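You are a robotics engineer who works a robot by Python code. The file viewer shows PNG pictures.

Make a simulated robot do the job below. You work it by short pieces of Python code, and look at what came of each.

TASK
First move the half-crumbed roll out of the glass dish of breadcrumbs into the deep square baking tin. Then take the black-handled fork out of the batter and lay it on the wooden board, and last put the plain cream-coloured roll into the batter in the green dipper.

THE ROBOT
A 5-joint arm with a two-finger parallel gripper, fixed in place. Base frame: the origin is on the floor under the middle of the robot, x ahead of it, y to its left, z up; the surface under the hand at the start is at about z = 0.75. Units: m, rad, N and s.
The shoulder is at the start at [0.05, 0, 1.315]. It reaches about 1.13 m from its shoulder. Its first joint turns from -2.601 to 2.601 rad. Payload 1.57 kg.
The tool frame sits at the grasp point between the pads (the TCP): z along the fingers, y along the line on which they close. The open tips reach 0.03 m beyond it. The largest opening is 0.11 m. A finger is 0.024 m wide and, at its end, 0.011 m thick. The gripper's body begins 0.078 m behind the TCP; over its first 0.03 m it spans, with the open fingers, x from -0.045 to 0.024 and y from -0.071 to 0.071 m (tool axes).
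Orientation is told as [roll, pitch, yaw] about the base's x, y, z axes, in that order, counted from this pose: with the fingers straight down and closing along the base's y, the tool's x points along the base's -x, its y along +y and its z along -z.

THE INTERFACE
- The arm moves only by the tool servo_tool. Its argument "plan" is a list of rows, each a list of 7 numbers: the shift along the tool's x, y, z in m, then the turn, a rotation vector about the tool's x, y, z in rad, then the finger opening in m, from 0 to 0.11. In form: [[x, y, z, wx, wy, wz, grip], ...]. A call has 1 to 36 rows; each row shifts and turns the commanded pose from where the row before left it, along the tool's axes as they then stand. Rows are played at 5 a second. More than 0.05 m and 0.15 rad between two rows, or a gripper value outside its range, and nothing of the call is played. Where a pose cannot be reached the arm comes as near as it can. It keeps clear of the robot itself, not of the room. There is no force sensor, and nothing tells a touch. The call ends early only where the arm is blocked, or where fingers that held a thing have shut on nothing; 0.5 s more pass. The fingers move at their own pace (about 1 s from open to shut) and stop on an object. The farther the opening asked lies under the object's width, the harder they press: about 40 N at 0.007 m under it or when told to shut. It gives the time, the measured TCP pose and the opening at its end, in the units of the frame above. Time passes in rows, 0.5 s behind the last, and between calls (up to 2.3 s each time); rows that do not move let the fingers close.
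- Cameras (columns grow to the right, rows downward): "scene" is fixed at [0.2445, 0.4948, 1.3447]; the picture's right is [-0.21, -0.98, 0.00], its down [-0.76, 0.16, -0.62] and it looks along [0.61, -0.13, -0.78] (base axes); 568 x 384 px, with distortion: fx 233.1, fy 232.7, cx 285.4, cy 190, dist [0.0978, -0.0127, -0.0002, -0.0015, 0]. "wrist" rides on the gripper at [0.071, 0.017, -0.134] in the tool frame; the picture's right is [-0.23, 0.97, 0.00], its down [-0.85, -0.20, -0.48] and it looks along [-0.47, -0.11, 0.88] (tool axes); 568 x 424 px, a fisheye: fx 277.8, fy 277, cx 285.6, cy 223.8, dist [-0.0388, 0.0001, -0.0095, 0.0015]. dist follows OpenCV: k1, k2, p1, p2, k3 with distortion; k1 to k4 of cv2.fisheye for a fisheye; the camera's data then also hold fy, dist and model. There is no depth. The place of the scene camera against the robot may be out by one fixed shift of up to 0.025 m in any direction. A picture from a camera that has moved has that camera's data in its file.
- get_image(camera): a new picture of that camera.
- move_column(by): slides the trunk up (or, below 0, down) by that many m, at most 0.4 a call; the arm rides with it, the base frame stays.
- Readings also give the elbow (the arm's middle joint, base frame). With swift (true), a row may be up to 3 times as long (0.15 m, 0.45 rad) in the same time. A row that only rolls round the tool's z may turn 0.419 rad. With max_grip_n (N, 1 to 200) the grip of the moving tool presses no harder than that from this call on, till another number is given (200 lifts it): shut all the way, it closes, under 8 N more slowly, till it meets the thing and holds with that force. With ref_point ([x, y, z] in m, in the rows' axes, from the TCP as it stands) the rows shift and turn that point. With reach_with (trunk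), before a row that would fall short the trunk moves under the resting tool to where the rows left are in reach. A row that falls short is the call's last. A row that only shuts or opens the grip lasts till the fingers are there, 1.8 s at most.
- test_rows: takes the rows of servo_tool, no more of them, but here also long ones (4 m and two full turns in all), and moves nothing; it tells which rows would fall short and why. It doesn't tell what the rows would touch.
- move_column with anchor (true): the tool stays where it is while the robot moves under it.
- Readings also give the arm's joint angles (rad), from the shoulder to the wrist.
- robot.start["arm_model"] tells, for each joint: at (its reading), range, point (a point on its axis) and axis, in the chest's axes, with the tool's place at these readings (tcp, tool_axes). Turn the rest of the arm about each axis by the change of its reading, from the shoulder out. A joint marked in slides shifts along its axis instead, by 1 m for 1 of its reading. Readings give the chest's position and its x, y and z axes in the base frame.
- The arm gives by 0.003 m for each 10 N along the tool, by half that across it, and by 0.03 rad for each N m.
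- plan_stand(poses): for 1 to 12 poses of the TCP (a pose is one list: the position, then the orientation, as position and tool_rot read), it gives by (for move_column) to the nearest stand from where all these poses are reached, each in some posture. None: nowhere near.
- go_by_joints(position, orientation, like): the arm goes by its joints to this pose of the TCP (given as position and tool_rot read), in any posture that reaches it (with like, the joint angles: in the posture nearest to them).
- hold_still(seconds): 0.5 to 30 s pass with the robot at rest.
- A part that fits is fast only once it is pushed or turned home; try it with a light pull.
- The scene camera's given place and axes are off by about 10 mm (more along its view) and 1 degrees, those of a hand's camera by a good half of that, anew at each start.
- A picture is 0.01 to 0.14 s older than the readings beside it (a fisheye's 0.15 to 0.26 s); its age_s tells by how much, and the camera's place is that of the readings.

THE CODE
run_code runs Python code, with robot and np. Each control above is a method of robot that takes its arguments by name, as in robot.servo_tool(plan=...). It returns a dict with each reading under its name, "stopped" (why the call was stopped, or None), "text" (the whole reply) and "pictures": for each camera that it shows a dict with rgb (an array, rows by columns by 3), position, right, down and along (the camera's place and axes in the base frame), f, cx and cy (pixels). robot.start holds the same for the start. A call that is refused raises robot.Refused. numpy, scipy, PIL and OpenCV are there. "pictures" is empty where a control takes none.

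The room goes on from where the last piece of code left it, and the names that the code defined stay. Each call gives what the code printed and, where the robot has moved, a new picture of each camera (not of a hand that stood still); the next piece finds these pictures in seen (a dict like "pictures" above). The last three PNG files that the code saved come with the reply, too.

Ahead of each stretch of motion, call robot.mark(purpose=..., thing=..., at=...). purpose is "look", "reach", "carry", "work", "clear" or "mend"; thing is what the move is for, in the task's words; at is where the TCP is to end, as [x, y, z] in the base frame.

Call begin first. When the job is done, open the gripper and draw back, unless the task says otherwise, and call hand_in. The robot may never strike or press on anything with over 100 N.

Request:
begin()

```text
The code runs in /workdir/runs/start0.
time_s: 0.0
position: [0.565, 0.3043, 1.0773]
tool_rot: [0.0, -0.002, 0.0]
opening: 0.1101
joint angles: [-0.534, 0.0, 0.0, 0.079, 0.0, -1.571, 0.534]
elbow: [0.48, 0.2539, 1.3133]
trunk travel left (down, up): [-0.81, 0.16]
chest position: [-0.0006, 0.0, 1.3148]
chest axes: [[1.0, -0.0002, 0.0001], [0.0002, 1.0, 0.0], [-0.0001, 0.0, 1.0]]
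at 0 s; pictures: scene, wrist
```

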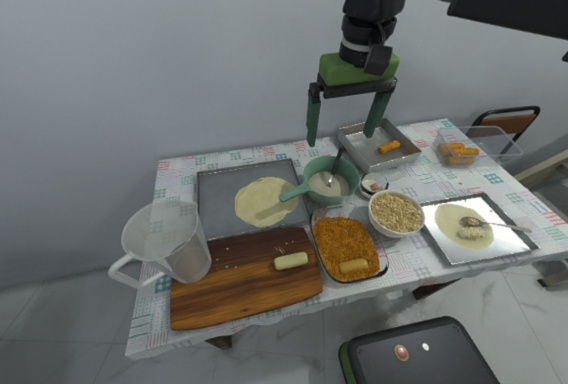

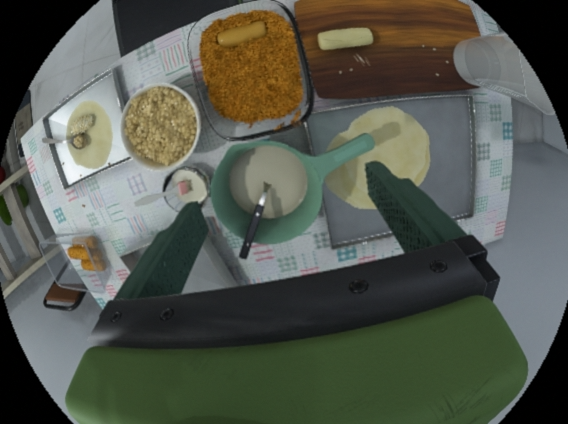

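```python
import cv2, json
from PIL import Image
st=robot.start
for k,v in st.items():
    if k!='pictures': print(k,':',v)
for c,p in st['pictures'].items():
    print(c,{k:(v if k!='rgb' else v.shape) for k,v in p.items()})
def up(p,name,box=None,s=3):
    im=Image.fromarray(p['rgb'])
    if box: im=im.crop(box)
    im=im.resize((int(im.width*s),int(im.height*s)),Image.LANCZOS); im.save(name)
S0=st['pictures']['scene'];W0=st['pictures']['wrist']
up(S0,'s.png',(240,100,480,310),5)
up(W0,'w.png',(120,0,440,300),4)
```

```text
stopped : None
text : time_s: 0.0
position: [0.565, 0.3043, 1.0773]
tool_rot: [0.0, -0.002, 0.0]
opening: 0.1101
joint angles: [-0.534, 0.0, 0.0, 0.079, 0.0, -1.571, 0.534]
elbow: [0.48, 0.2539, 1.3133]
trunk travel left (down, up): [-0.81, 0.16]
chest position: [-0.0006, 0.0, 1.3148]
chest axes: [[1.0, -0.0002, 0.0001], [0.0002, 1.0, 0.0], [-0.0001, 0.0, 1.0]]
time_s : 0.0
position : [0.565, 0.3043, 1.0773]
tool_rot : [0.0, -0.002, 0.0]
opening : 0.1101
joint angles : [-0.534, 0.0, 0.0, 0.079, 0.0, -1.571, 0.534]
elbow : [0.48, 0.2539, 1.3133]
trunk travel left (down, up) : [-0.81, 0.16]
chest position : [-0.0006, 0.0, 1.3148]
chest axes : [[1.0, -0.0002, 0.0001], [0.0002, 1.0, 0.0], [-0.0001, 0.0, 1.0]]
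arm_model : {'at': [-0.53407, 0.0, 0.0, 0.07837, -0.00017, -1.57062, 0.53442], 'range': [[-2.56563, 2.56563], [0.0, 0.0], [0.0, 0.0], [0.0, 0.38397], [-2.86234, 2.86234], [-2.00713, 2.00713], [-3.00197, 3.00197]], 'point': [[0.0501, 0.0, -0.1099], [0.0501, -0.0001, 0.0001], [0.3944, 0.2036, 0.0001], [0.4791, 0.2537, 0.0001], [0.4791, 0.2537, 0.0001], [0.5652, 0.3046, 0.0001], [0.5652, 0.3046, -0.0649]], 'axis': [[-0.0001, 0.0, -1.0], [0.0, 0.0, 0.0], [0.0, 0.0, 0.0], [0.8607, 0.5091, -0.0001], [0.8607, 0.5091, -0.0001], [0.5091, -0.8607, 0.0001], [0.0001, 0.0, -1.0]], 'slides': [False, False, False, True, False, False, False], 'tcp': [0.5652, 0.3046, -0.2379], 'tool_axes': [[-1.0, 0.0002, -0.0001], [0.0003, 1.0, 0.0], [0.0001, 0.0, -1.0]]}
scene {'position': array([0.2445, 0.4948, 1.3447]), 'right': array([-0.2095, -0.9778,  0.    ]), 'down': array([-0.7645,  0.1638, -0.6235]), 'along': array([ 0.6096, -0.1306, -0.7819]), 'f': 233.1, 'cx': 285.4, 'cy': 190.0, 'fy': 232.7, 'dist': array([ 0.0978, -0.0127, -0.0002, -0.0015,  0.    ]), 'model': 'radial', 'age_s': 0.084, 'rgb': (384, 568, 3)}
wrist {'position': array([0.4927, 0.3211, 1.2104]), 'right': array([0.2279, 0.9737, 0.001 ]), 'down': array([ 0.8549, -0.2006,  0.4786]), 'along': array([ 0.4662, -0.1082, -0.878 ]), 'f': 277.8, 'cx': 285.6, 'cy': 223.8, 'fy': 277.0, 'dist': array([-0.0388,  0.0001, -0.0095,  0.0015]), 'model': 'fisheye', 'age_s': 0.234, 'rgb': (424, 568, 3)}
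at 0 s; pictures: s.png, w.png
```

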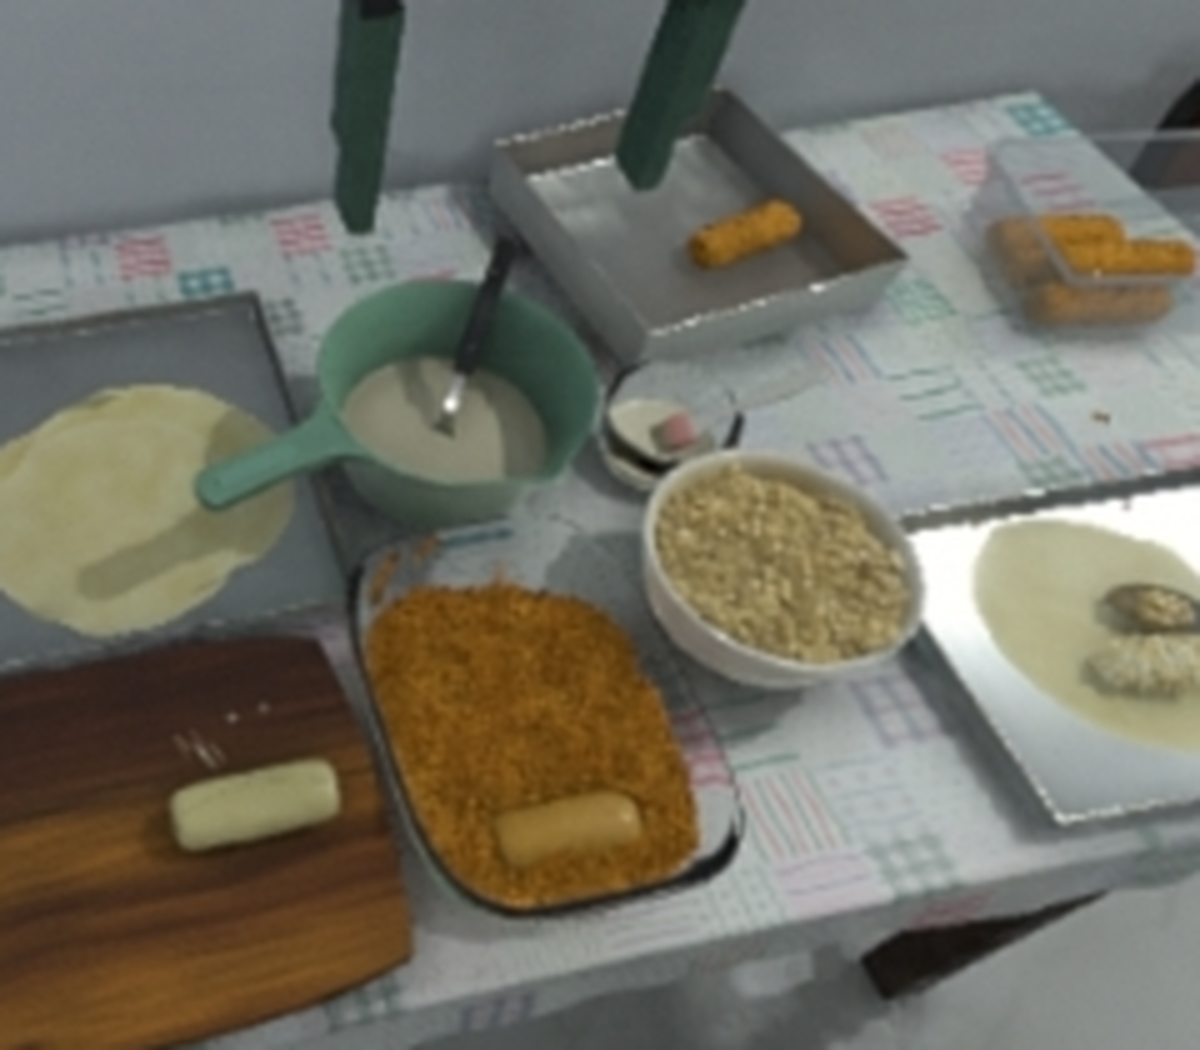

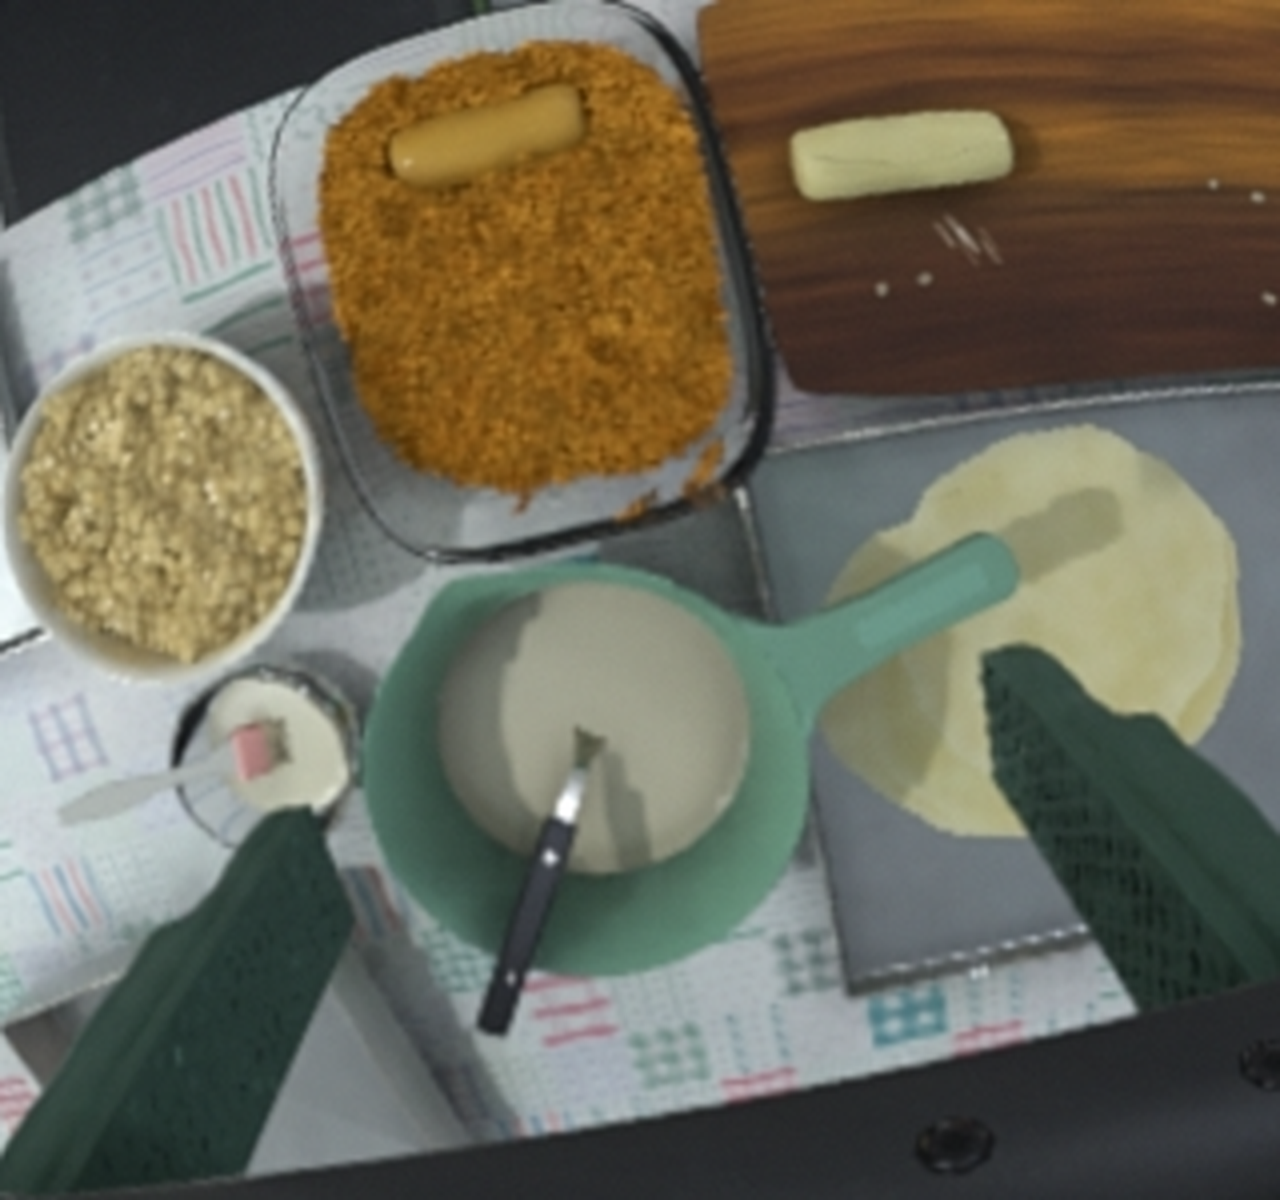

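```python
from scipy.spatial.transform import Rotation as Rot
from scipy.optimize import least_squares
np.set_printoptions(precision=4,suppress=True,linewidth=150)
def Kof(p): return np.array([[p['f'],0,p['cx']],[0,p['fy'],p['cy']],[0,0,1.]])
def Rof(p): return np.stack([p['right'],p['down'],p['along']],1)
def ray(p,uv):
    pts=np.array(uv,float).reshape(-1,1,2)
    if p['model']=='fisheye': n=cv2.fisheye.undistortPoints(pts,Kof(p),np.array(p['dist'],float))
    else: n=cv2.undistortPointsIter(pts,Kof(p),np.array(p['dist'],float),None,None,(3,100,1e-9)) if hasattr(cv2,'undistortPointsIter') else cv2.undistortPoints(pts,Kof(p),np.array(p['dist'],float))
    n=n.reshape(-1,2); d=np.c_[n,np.ones(len(n))]@Rof(p).T
    d/=np.linalg.norm(d,axis=1,keepdims=True)
    return d[0] if np.ndim(uv)==1 else d
def proj(p,X):
    X=np.array(X,float); Y=(X.reshape(-1,3)-p['position'])@np.linalg.inv(Rof(p)).T
    if p['model']=='fisheye':
        r=np.hypot(Y[:,0],Y[:,1]); th=np.arctan2(r,Y[:,2]); k=p['dist']
        td=th*(1+k[0]*th**2+k[1]*th**4+k[2]*th**6+k[3]*th**8)
        u=np.c_[p['f']*td*Y[:,0]/r+p['cx'],p['fy']*td*Y[:,1]/r+p['cy']]
    else: u=cv2.projectPoints(Y.reshape(-1,1,3),np.zeros(3),np.zeros(3),Kof(p),np.array(p['dist'],float))[0].reshape(-1,2)
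    return u[0] if X.ndim==1 else u
def onz(p,uv,z):
    d=ray(p,uv); 
    if d.ndim==1: return p['position']+d*(z-p['position'][2])/d[2]
    return p['position']+d*((z-p['position'][2])/d[:,2])[:,None]
def tri(obs):
    A=np.zeros((3,3));b=np.zeros(3)
    for p,uv in obs:
        d=ray(p,uv);M=np.eye(3)-np.outer(d,d);A+=M;b+=M@p['position']
    X=np.linalg.solve(A,b)
    return X,[np.round(proj(p,X)-np.array(uv),1) for p,uv in obs]
sc=lambda x,y:(240+(x+.5)/5-.5,100+(y+.5)/5-.5)
wc=lambda x,y:(120+(x+.5)/4-.5,(y+.5)/4-.5)
pairs={'roll1 +y':((503,838),(583,110)),'roll1 -y':((638,815),(392,160)),'roll1 mid':((570,827),(487,136)),
'roll2 +y':((175,820),(1010,143)),'roll2 -y':((338,787),(794,165)),'roll2 mid':((256,805),(902,155)),
'fork end':((508,242),(492,1030)),'fork in':((443,432),(588,735)),'fork neck':((462,373),(562,822)),
'dip handle end':((200,490),(1010,560)),
'crumb1':((233,717),(924,279)),'crumb2':((264,708),(881,289)),
'tray corner':((254,295),(848,993)),'board corner':((318,641),(797,388)),'board c2':((411,955),(699,12)),
'teal':((206,281),(908,1012)),'pink':((677,430),(252,750)),'greensq':((366,262),(668,1058)),'red':((302,235),(570,1015))}
for k,(a,b) in pairs.items():
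    print(k,*tri([(S0,sc(*a)),(W0,wc(*b))]))
print(robot.test_rows(plan=[[0,0,0.2,0,0,0,0.11]])['text'])
print(robot.test_rows(plan=[[0,0,0.02,0,0,0,0.11]]*10)['text'])
```

```text
roll1 +y [0.4044 0.3248 0.8239] [array([4.8, 1.1]), array([7.5, 1.6])]
roll1 -y [0.4032 0.2597 0.8242] [array([5.7, 0.6]), array([8.4, 0.8])]
roll1 mid [0.4044 0.2918 0.8215] [array([5.2, 0.9]), array([7.9, 1.2])]
roll2 +y [0.441  0.4679 0.821 ] [array([4.2, 2.2]), array([6.9, 3.3])]
roll2 -y [0.4409 0.3899 0.8213] [array([4.8, 1.8]), array([8. , 2.8])]
roll2 mid [0.4418 0.429  0.8166] [array([4.6, 2. ]), array([7.6, 3.1])]
fork end [0.7054 0.2213 0.8947] [array([4.2, 1.1]), array([8.2, 2.5])]
fork in [0.6319 0.2728 0.8238] [array([4.5, 1.3]), array([8.4, 2.6])]
fork neck [0.6539 0.2582 0.8475] [array([4.3, 1.2]), array([8.3, 2.6])]
dip handle end [0.5891 0.4262 0.8624] [array([3.8, 2.5]), array([7.4, 4.7])]
crumb1 [0.4903 0.4289 0.8072] [array([4.4, 2.1]), array([7.6, 3.5])]
crumb2 [0.4918 0.4125 0.8073] [array([4.5, 2. ]), array([7.9, 3.4])]
tray corner [0.7993 0.3487 0.7849] [array([2.8, 2.4]), array([5.2, 4. ])]
board corner [0.5239 0.3754 0.8051] [array([4.6, 1.9]), array([8.3, 3.3])]
board c2 [0.3693 0.3751 0.8049] [array([5.6, 1.7]), array([8.2, 2.2])]
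teal [0.823  0.3768 0.7796] [array([2.9, 2.7]), array([5.3, 4.5])]
pink [0.5935 0.1567 0.8493] [array([ 4.8, -0.5]), array([ 8.1, -0.3])]
greensq [0.8191 0.2603 0.7812] [array([3.6, 2.1]), array([6.5, 3.6])]
red [0.6435 0.3186 0.9848] [array([23.4, -3.4]), array([56. , -7.7])]
would fall short: row 1 (row 1: the arm can't take that pose from this posture; short by 0.199 m and 0.0 rad; the last pose is in reach with the trunk moved by -0.2 m; with reach_with the robot looks for a place from which the rows are in reach)
would fall short: row 1, 2, 3, 4, 5, 6, 7, 8, 9, 10 (row 1: the arm can't take that pose from this posture; short by 0.02 m and 0.0 rad; the last pose is in reach with the trunk moved by -0.2 m; with reach_with the robot looks for a place from which the rows are in reach)
at 0 s; pictures: scene, wrist
```

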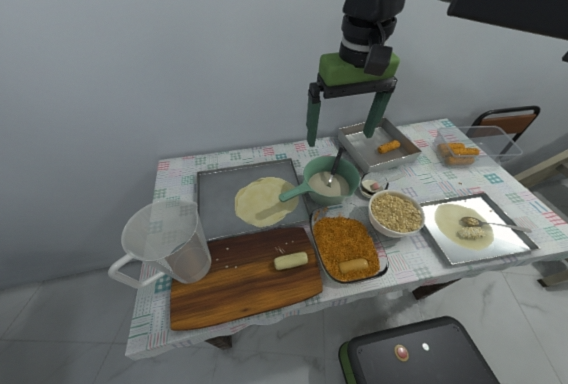

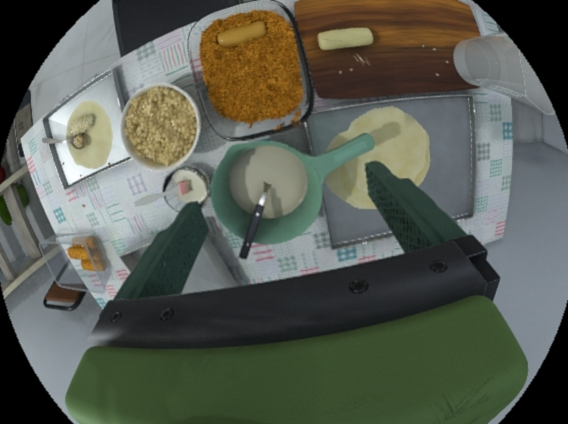

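```python
def avg(cam,n=6):
    ps=[robot.get_image(camera=cam)['pictures'][cam] for _ in range(n)]
    p=dict(ps[-1]); p['rgb']=np.mean([q['rgb'].astype(float) for q in ps],0).round().astype(np.uint8); return p
S0=avg('scene',8);W0=avg('wrist',8)
print(S0['position'],W0['position'],W0['along'])
def rect(p,z,xr=(0.28,0.92),yr=(-0.35,0.85),res=0.001):
    xs=np.arange(xr[1],xr[0],-res); ys=np.arange(yr[1],yr[0],-res)
    X,Y=np.meshgrid(xs,ys,indexing='ij')
    u=proj(p,np.c_[X.ravel(),Y.ravel(),np.full(X.size,z)]).reshape(X.shape+(2,)).astype(np.float32)
    return cv2.remap(p['rgb'],u[...,0],u[...,1],cv2.INTER_CUBIC)
a=rect(S0,0.75);b=rect(W0,0.75)
Image.fromarray(np.vstack([a,b])).save('r.png')
up(S0,'s.png',(280,0,440,160),7)
up(W0,'w.png',None,2.5)
```

```text
[0.2445 0.4948 1.3447] [0.4927 0.3211 1.2104] [ 0.4662 -0.1082 -0.878 ]
at 0 s; pictures: r.png, s.png, w.png
```

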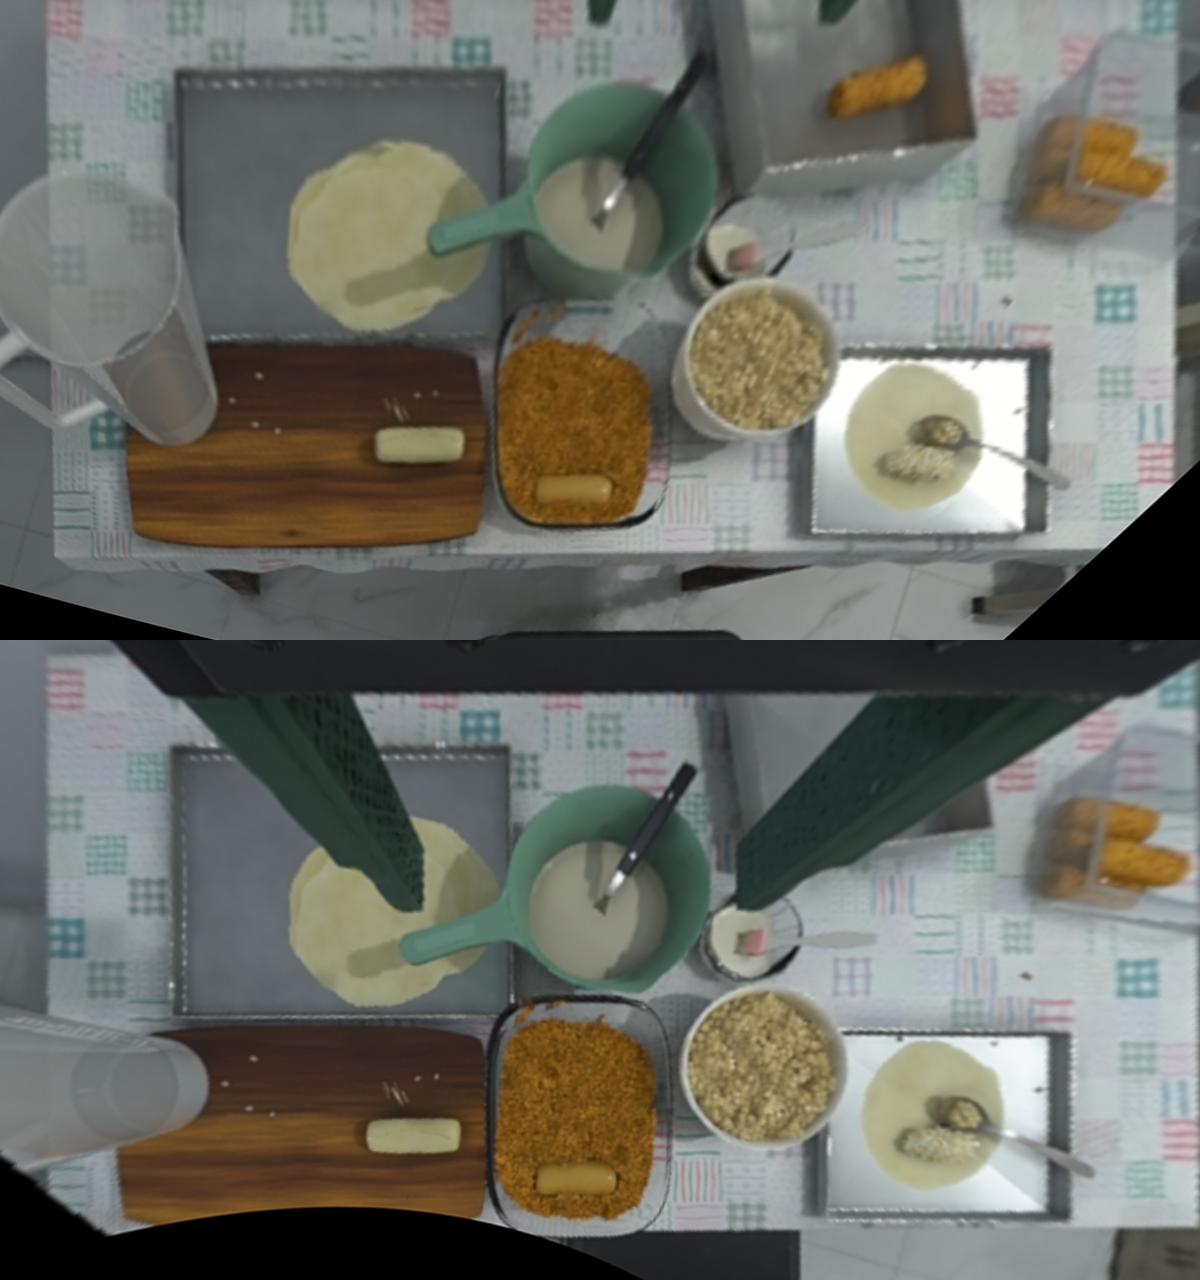

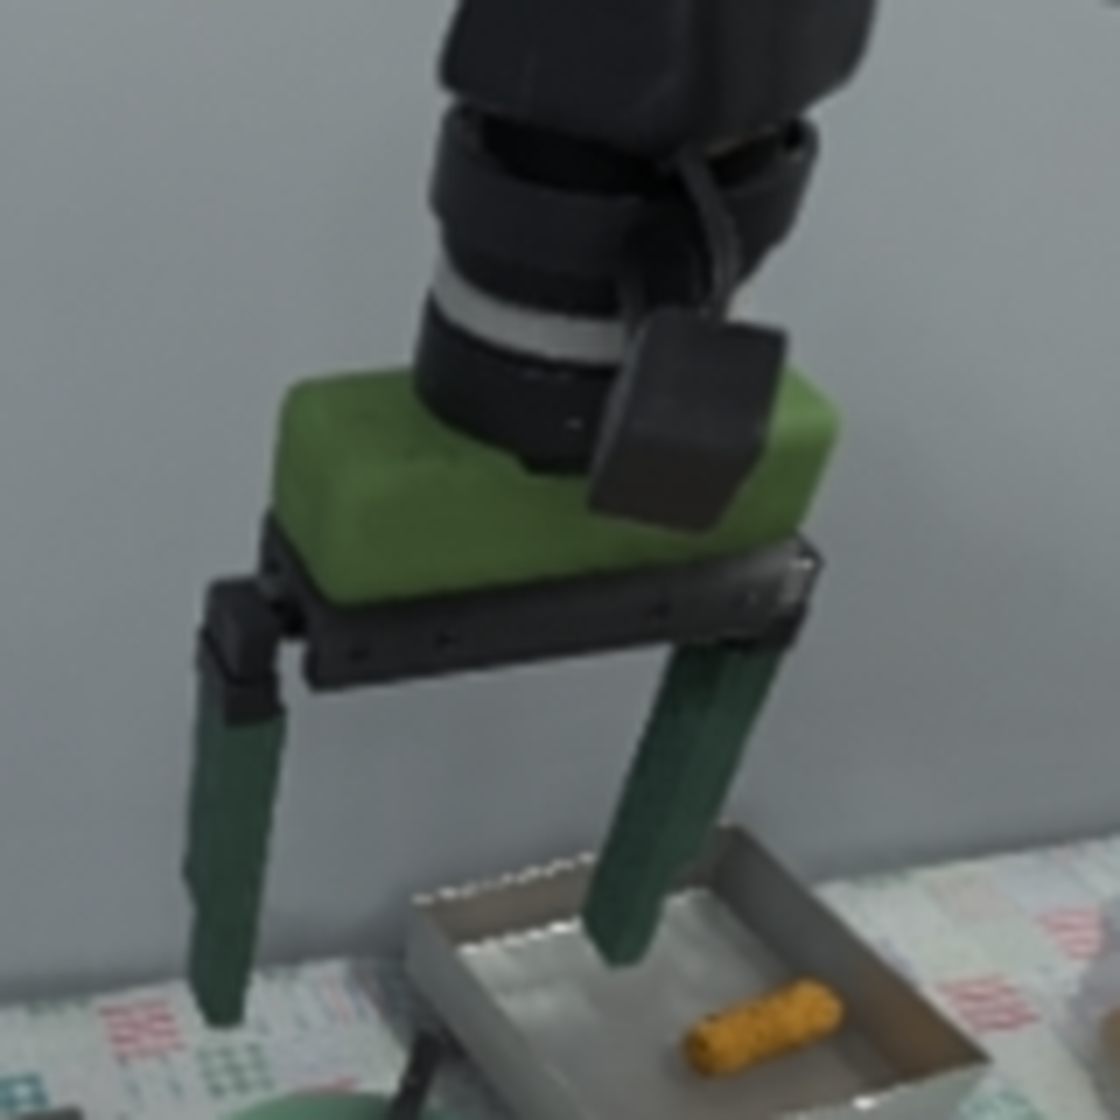

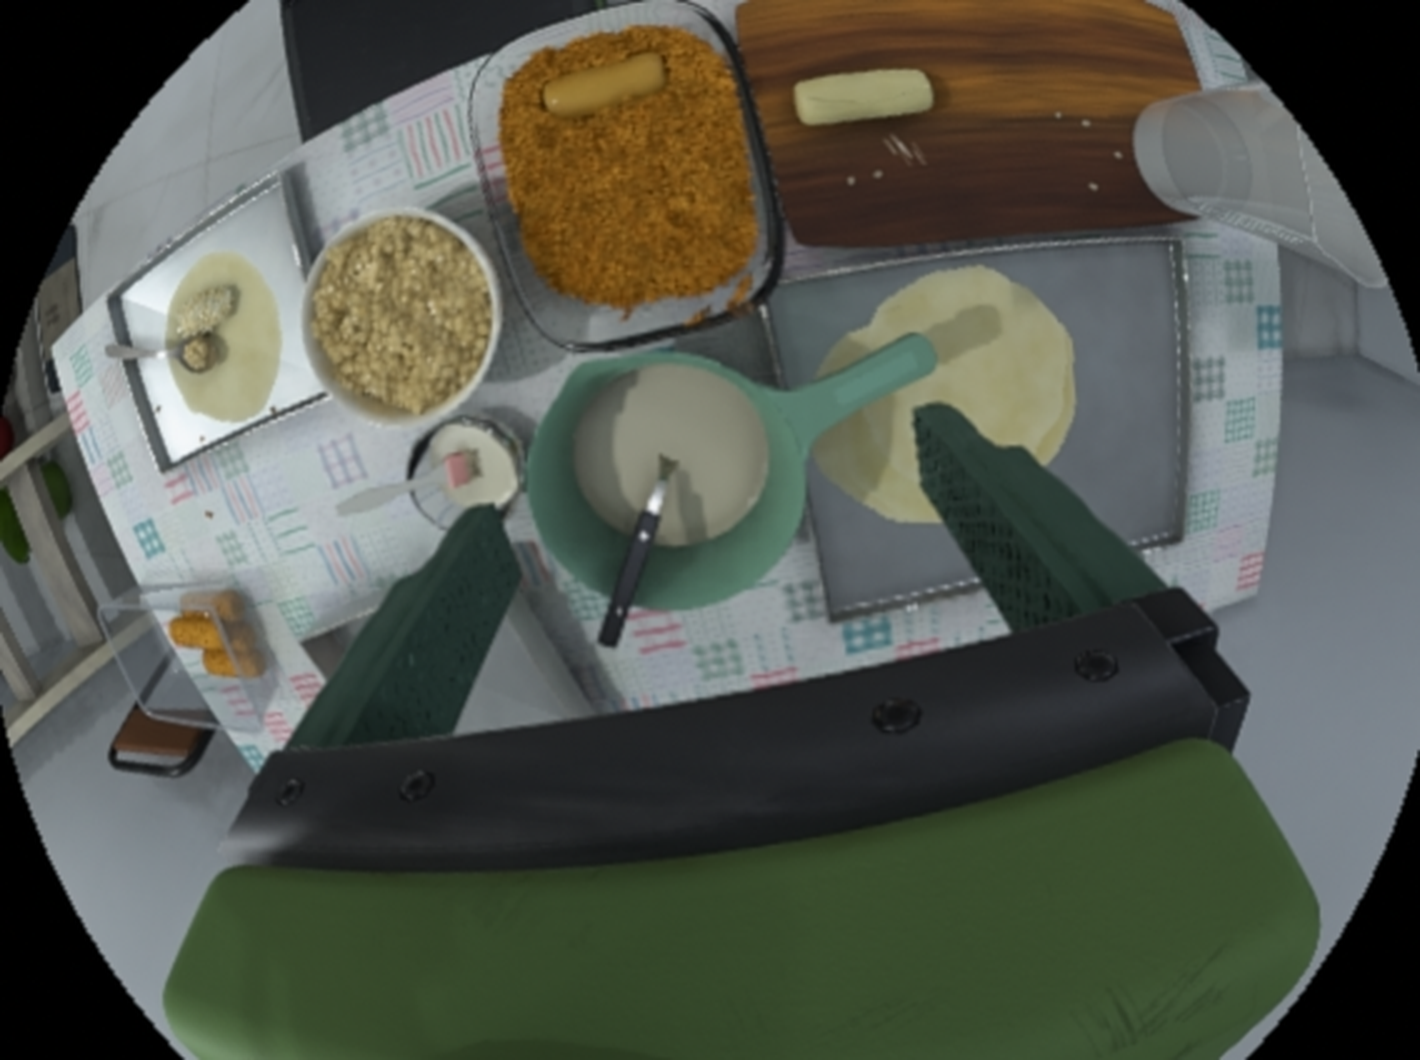

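```python
def r2w(u,v,z=0.75): return np.array([0.92-v*0.001,0.85-u*0.001,z])
feat=[((65,20),(65,50)),((145,100),(145,130)),((66,140),(66,173)),((472,52),(480,86)),((520,98),(526,130)),((837,302),(853,336)),((1115,303),(1138,338)),((1006,300),(1026,335)),((770,462),(786,501)),((734,536),(745,576)),((958,178),(976,211)),((998,98),(1016,132)),((1116,395),(1140,431)),((957,308),(976,343)),((688,498),(698,538)),((1158,462),(1184,500)),((915,258),(933,292)),((1036,337),(1054,372))]
def hp(im):
    f=im.astype(np.float32); return cv2.GaussianBlur(f,(0,0),1.8)-cv2.GaussianBlur(f,(0,0),10)
def match(A,B,pa,pb,h=14,s=7):
    T=A[pa[1]-h:pa[1]+h+1,pa[0]-h:pa[0]+h+1]; I=B[pb[1]-h-s:pb[1]+h+s+1,pb[0]-h-s:pb[0]+h+s+1]
    if T.shape[:2]!=(2*h+1,2*h+1) or I.shape[:2]!=(2*h+2*s+1,)*2: return None,0
    m=cv2.matchTemplate(I,T,cv2.TM_CCOEFF_NORMED); j,i=np.unravel_index(m.argmax(),m.shape)
    if not(0<i<2*s and 0<j<2*s): return None,0
    dx=.5*(m[j,i-1]-m[j,i+1])/(m[j,i-1]-2*m[j,i]+m[j,i+1]); dy=.5*(m[j-1,i]-m[j+1,i])/(m[j-1,i]-2*m[j,i]+m[j+1,i])
    return (pb[0]+i-s+dx,pb[1]+j-s+dy),m.max()
A,B=hp(a),hp(b); tab=[]
for pa,pb in feat:
    q,c=match(A,B,pa,pb); print(pa,pb,None if q is None else np.round(q,1),round(float(c),2))
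    if q and c>0.6: tab.append((proj(S0,r2w(*pa)),proj(W0,r2w(*q))))
R0=np.diag([-1.,1,-1])
def Rtool(rpy): return Rot.from_euler('xyz',rpy).as_matrix()@R0
def rpy_of(R): return Rot.from_matrix(R@R0.T).as_euler('xyz')
P0=np.array(st['position']);RT0=Rtool(st['tool_rot'])
def fingerpts(P,R,o):
    return np.array([P+R@np.array([x,s*(o/2+t),0.03]) for s in(1,-1) for x,t in((.012,0),(.012,.011),(-.012,.011),(-.012,0))])
def overlay(p,name,box,s,pts=(),lines=()):
    im=np.array(Image.fromarray(p['rgb']).crop(box).resize((int((box[2]-box[0])*s),int((box[3]-box[1])*s)),Image.LANCZOS))
    f=lambda X:((proj(p,np.array(X).reshape(-1,3))+.5-np.array(box[:2]))*s-.5).round().astype(np.int32)
    for X in pts:
        for u in f(X): cv2.circle(im,tuple(int(k) for k in u),3,(255,0,0),-1)
    for L in lines: cv2.polylines(im,[f(L)],False,(255,0,255),1,cv2.LINE_AA)
    Image.fromarray(im).save(name)
fp=fingerpts(P0,RT0,0.11)
overlay(S0,'s.png',(280,60,440,170),7,[fp]);overlay(W0,'w.png',(150,130,430,270),5,[fp])
```

```text
(65, 20) (65, 50) [66.4 52. ] 0.83
(145, 100) (145, 130) [147.7 131.7] 0.69
(66, 140) (66, 173) [ 66.1 171.7] 0.96
(472, 52) (480, 86) [480.6  84.9] 0.89
(520, 98) (526, 130) [529.  130.3] 0.67
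(837, 302) (853, 336) [853.3 336.4] 0.88
(1115, 303) (1138, 338) [1136.9  337.6] 0.96
(1006, 300) (1026, 335) [1026.  335.] 0.97
(770, 462) (786, 501) [784.9 500.4] 0.62
(734, 536) (745, 576) [748.7 574.7] 0.97
(958, 178) (976, 211) None 0.0
(998, 98) (1016, 132) [1018.6  132. ] 0.32
(1116, 395) (1140, 431) [1139.   430.6] 0.96
(957, 308) (976, 343) [975.8 342.5] 0.96
(688, 498) (698, 538) [701.1 532.5] 0.85
(1158, 462) (1184, 500) None 0.0
(915, 258) (933, 292) [932.1 291.8] 0.94
(1036, 337) (1054, 372) [1056.3  368.1] 0.4
at 0 s; pictures: s.png, w.png
```

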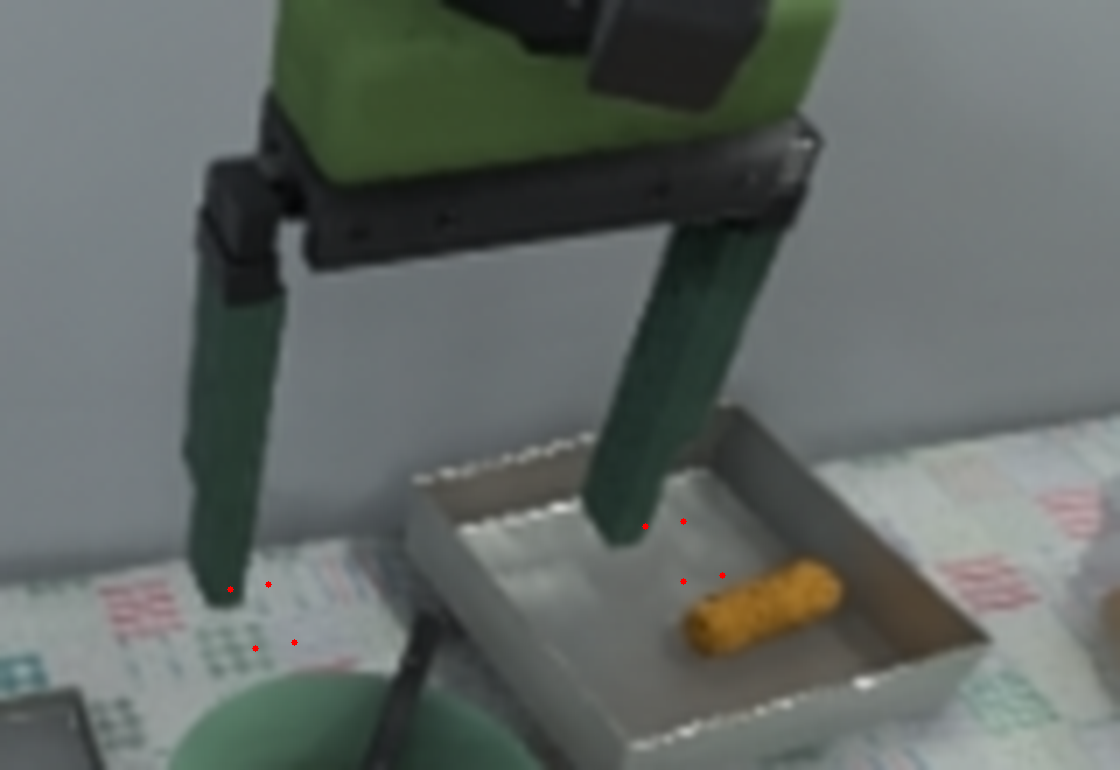

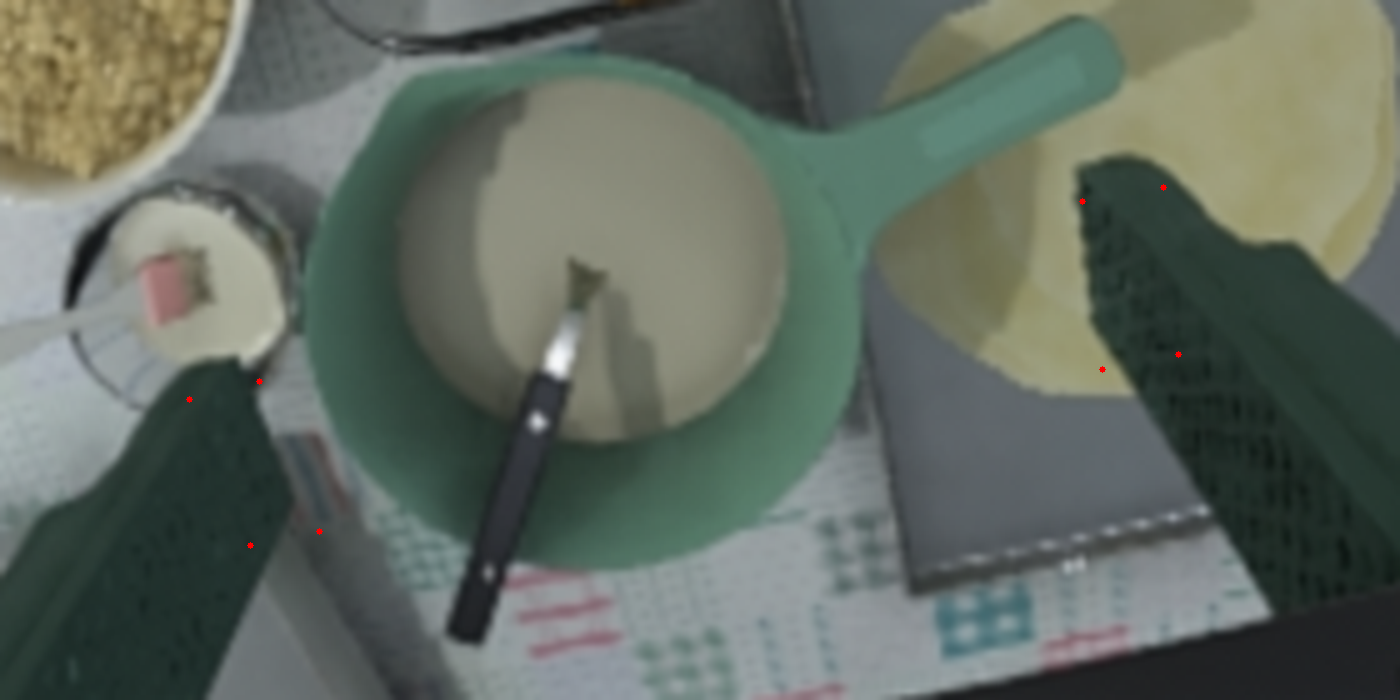

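```python
def zc(box,s): return lambda x,y:(box[0]+(x+.5)/s-.5,box[1]+(y+.5)/s-.5)
def corr(p,x):
    q=dict(p); R=Rof(p); U,_,V=np.linalg.svd(R);R=U@V
    d=x[6:12] if p['model']=='fisheye' else x[:6]
    q['position']=p['position']+R@d[:3]; R=R@Rot.from_rotvec(d[3:]).as_matrix()
    q['right'],q['down'],q['along']=R.T; return q
fs=zc((280,60),7);fw=zc((150,130),5);fw2=zc((0,0),2.5)
T=lambda v:P0+RT0@np.array(v)
known=[(W0,fw(1078,167),T([.011,.055,.03])),(W0,fw(1094,322),T([-.011,.055,.03])),(W0,fw(238,357),T([.011,-.055,.03])),(W0,fw(294,498),T([-.011,-.055,.03])),
(S0,fs(240,603),T([.011,.055,.03])),(S0,fs(612,547),T([.011,-.055,.03])),(S0,fs(583,497),T([-.011,-.055,.03]))]
free=[[(S0,fs(*u)),(W0,fw2(*v))] for u,v in zip([(360,232),(446,218),(657,189),(752,177)],[(1096,665),(897,715),(417,785),(290,791)])]
for k in ['fork end','fork in','fork neck','crumb1','crumb2','roll1 mid','roll2 mid','pink']:
    free.append([(S0,sc(*pairs[k][0])),(W0,wc(*pairs[k][1]))])
tabs=[[(S0,u),(W0,v)] for u,v in tab]
def resid(x):
    C={}
    def c(p):
        if id(p) not in C: C[id(p)]=corr(p,x)
        return C[id(p)]
    r=[x[:3]/0.02,x[3:6]/0.014,x[6:9]/0.004,x[9:12]/0.008,[(x[12]-0.75)/0.008]]
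    for p,u,X in known: r.append((proj(c(p),X)-u)/1.0)
    for o in free:
        oo=[(c(p),u) for p,u in o]; X,_=tri(oo)
        for p,u in oo: r.append((proj(p,X)-u)/0.6)
    for o in tabs:
        X=np.mean([onz(c(p),u,x[12]) for p,u in o],0)
        for p,u in o: r.append((proj(c(p),X)-u)/0.4)
    return np.concatenate(r)
x0=np.zeros(13);x0[12]=.75
sol=least_squares(resid,x0,x_scale=0.01,loss='soft_l1');xc=sol.x
print(xc,sol.cost,np.sqrt(np.diag(np.linalg.inv(sol.jac.T@sol.jac))));print(sol.fun.round(1))
S,W=corr(S0,xc),corr(W0,xc)
for k,(u,v) in pairs.items(): print(k,*tri([(S,sc(*u)),(W,wc(*v))]))
for o in free[:4]: print(RT0.T@(tri([(corr(p,xc),u) for p,u in o])[0]-P0))
```

```text
[ 0.0042  0.0078 -0.0232 -0.0131  0.0135  0.0014  0.0031  0.0035  0.0047 -0.0036 -0.0059  0.0013  0.7522] 11.80398979286404 [0.0034 0.0031 0.0044 0.0054 0.0064 0.0041 0.001  0.0011 0.0011 0.0056 0.0052 0.0047 0.0052]
[ 0.2  0.4 -1.2 -0.9  1.   0.1  0.8  0.9  1.2 -0.4 -0.7  0.2  0.3 -0.3  0.1  0.5  1.  -0.1 -0.4 -0.  -0.3  0.5  0.1 -0.2 -0.  -0.5  0.3 -0.1 -0.3
 -0.8 -1.4  0.   0.1  0.4  0.5  0.2 -0.1  0.8 -0.3 -0.3  0.4 -1.1  1.3 -0.2 -0.1 -0.4 -0.2  0.2  0.1  0.5  0.2 -0.  -0.  -0.1 -0.   0.1  0.   0.1
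  0.1  0.1  0.1  0.2  0.1 -0.7 -0.1 -1.1 -0.2 -0.3 -0.1 -0.5 -0.2  0.4 -0.   0.7 -0.  -0.3  0.1 -0.3  0.2  0.1  0.   0.1  0.1 -0.1  0.1 -0.1  0.2
  0.2  0.1  0.4  0.1  0.1 -0.   0.2 -0.1  0.3 -0.   0.3 -0.  -0.1 -0.1 -0.1 -0.1  0.3  0.1  0.2  0.1  0.4  0.7  0.2  1.1  0.2  0.2  0.2  0.2 -0.4
 -0.2 -0.2 -0.2  0.1 -0.1  0.1 -0.1 -0.7 -1.2 -0.4 -1.7  0.  -0.1  0.  -0.1]
roll1 +y [0.3956 0.3136 0.7811] [array([-0.7, -0.2]), array([-1.1, -0.2])]
roll1 -y [0.3935 0.2402 0.7766] [array([0., 0.]), array([0., 0.])]
roll1 mid [0.3951 0.2767 0.776 ] [array([-0.4, -0.1]), array([-0.6, -0.1])]
roll2 +y [0.4372 0.4696 0.7841] [array([-0.3, -0.2]), array([-0.6, -0.3])]
roll2 -y [0.4365 0.385  0.7818] [array([-0.2, -0.1]), array([-0.3, -0.1])]
roll2 mid [0.4378 0.4275 0.778 ] [array([-0.2, -0.1]), array([-0.3, -0.1])]
fork end [0.7284 0.1972 0.8572] [array([-0.1, -0. ]), array([-0.2, -0.1])]
fork in [0.6459 0.2548 0.7811] [array([0.1, 0. ]), array([0.3, 0.1])]
fork neck [0.67   0.2388 0.8074] [array([-0., -0.]), array([-0., -0.])]
dip handle end [0.5943 0.4228 0.8368] [array([0.1, 0.1]), array([0.2, 0.1])]
crumb1 [0.4902 0.4269 0.7692] [array([0., 0.]), array([0.1, 0. ])]
crumb2 [0.4919 0.4091 0.7687] [array([0.1, 0. ]), array([0.1, 0.1])]
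tray corner [0.8085 0.3394 0.7635] [array([0., 0.]), array([0., 0.])]
board corner [0.5266 0.3685 0.7654] [array([0.2, 0.1]), array([0.3, 0.1])]
board c2 [0.3575 0.3692 0.7609] [array([0.1, 0. ]), array([0.1, 0. ])]
teal [0.8317 0.3687 0.7598] [array([0.3, 0.3]), array([0.6, 0.6])]
pink [0.614  0.113  0.7848] [array([ 0.3, -0. ]), array([ 0.4, -0. ])]
greensq [0.8387 0.2436 0.7482] [array([0.3, 0.2]), array([0.6, 0.4])]
red [0.6902 0.2954 0.9224] [array([17.2, -2.1]), array([38.5, -4.3])]
[ 0.0224  0.0452 -0.0846]
[ 0.022   0.0251 -0.0846]
[ 0.0228 -0.0239 -0.0853]
[ 0.0202 -0.0483 -0.0828]
at 0 s; pictures: none, as the robot has not moved
```

```python
def circ(c,r,n=90):
    t=np.linspace(0,2*np.pi,n); return np.c_[c[0]+r*np.cos(t),c[1]+r*np.sin(t),np.full(n,c[2])]
def fitcirc(obs,x0):
    def f(x):
        return np.concatenate([np.linalg.norm(onz(p,np.array(u),x[2])[:,:2]-x[:2],axis=1)-x[3] for p,u in obs])
    s=least_squares(f,x0);return s.x,np.abs(s.fun).max()
rimS=[sc(*u) for u in [(318,365),(340,315),(390,286),(440,280),(520,296),(575,335),(600,390),(585,445),(470,484),(410,474)]]
rimW=[fw(*u) for u in [(305,310),(330,420),(400,505),(520,562),(600,570),(720,540),(820,445),(860,330),(330,205),(560,55),(680,72)]]
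rim,e=fitcirc([(S,rimS),(W,rimW)],[.65,.25,.84,.08]);print('rim',rim,e)
batS=[sc(*u) for u in [(342,410),(370,372),(425,356),(490,372),(535,410),(547,450)]]
batW=[fw(*u) for u in [(398,250),(430,355),(600,443),(720,400),(788,270),(740,140),(590,78),(450,130)]]
bat,e=fitcirc([(S,batS),(W,batW)],[.65,.25,.78,.06]);print('batter',bat,e)
print('tin corner',tri([(S,fs(988,638)),(W,fw2(301,640))]))
for z in (0.79,0.80,0.81):
    print(z,[onz(S,fs(*u),z) for u in [(414,480),(733,403),(988,638),(628,748)]])
print('tin floor',[onz(S,fs(*u),0.755) for u in [(457,528),(708,468)]])
print('tin roll',[onz(S,fs(*u),0.768) for u in [(697,630),(835,585)]])
def rect2(ps,z,xr,yr,res,name):
    out=[]
    for p in ps:
        im=rect(p,z,xr,yr,res).copy()
        for x in np.arange(np.ceil(xr[0]/.05)*.05,xr[1],.05):
            v=int((xr[1]-x)/res);cv2.putText(im,'%.2f'%x,(2,v),0,.4,(255,255,0),1)
            for y in np.arange(np.ceil(yr[0]/.05)*.05,yr[1],.05):
                u=int((yr[1]-y)/res);cv2.drawMarker(im,(u,v),(0,255,255),0,7,1);cv2.putText(im,'%.2f'%y,(u-14,10),0,.4,(255,255,0),1)
        out.append(im)
    Image.fromarray(np.hstack(out)).save(name)
rect2([S,W],0.80,(0.32,0.62),(0.15,0.50),0.0005,'r.png')
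rect2([S,W],0.80,(0.55,0.98),(-0.12,0.36),0.0007,'r2.png')
up(S,'s.png',(90,170,330,350),5)
```

```text
rim [0.6447 0.2562 0.8374 0.0821] 0.0019912673434236555
batter [0.6452 0.2568 0.7827 0.0645] 0.0011739185187284729
tin corner (array([ 0.7095, -0.0872,  0.8033]), [array([-0.2,  0.1]), array([-0.3,  0.1])])
0.79 [array([0.9036, 0.1265, 0.79  ]), array([ 0.9278, -0.072 ,  0.79  ]), array([ 0.7215, -0.1021,  0.79  ]), array([0.6904, 0.099 , 0.79  ])]
0.8 [array([0.8916, 0.133 , 0.8   ]), array([ 0.9154, -0.062 ,  0.8   ]), array([ 0.7128, -0.0916,  0.8   ]), array([0.6822, 0.106 , 0.8   ])]
0.81 [array([0.8796, 0.1395, 0.81  ]), array([ 0.903, -0.052,  0.81 ]), array([ 0.704 , -0.0811,  0.81  ]), array([0.674 , 0.1129, 0.81  ])]
tin floor [array([0.8994, 0.0951, 0.755 ]), array([ 0.9172, -0.0649,  0.755 ])]
tin roll [array([0.7795, 0.0131, 0.768 ]), array([ 0.7955, -0.072 ,  0.768 ])]
at 0 s; pictures: r.png, r2.png, s.png
```

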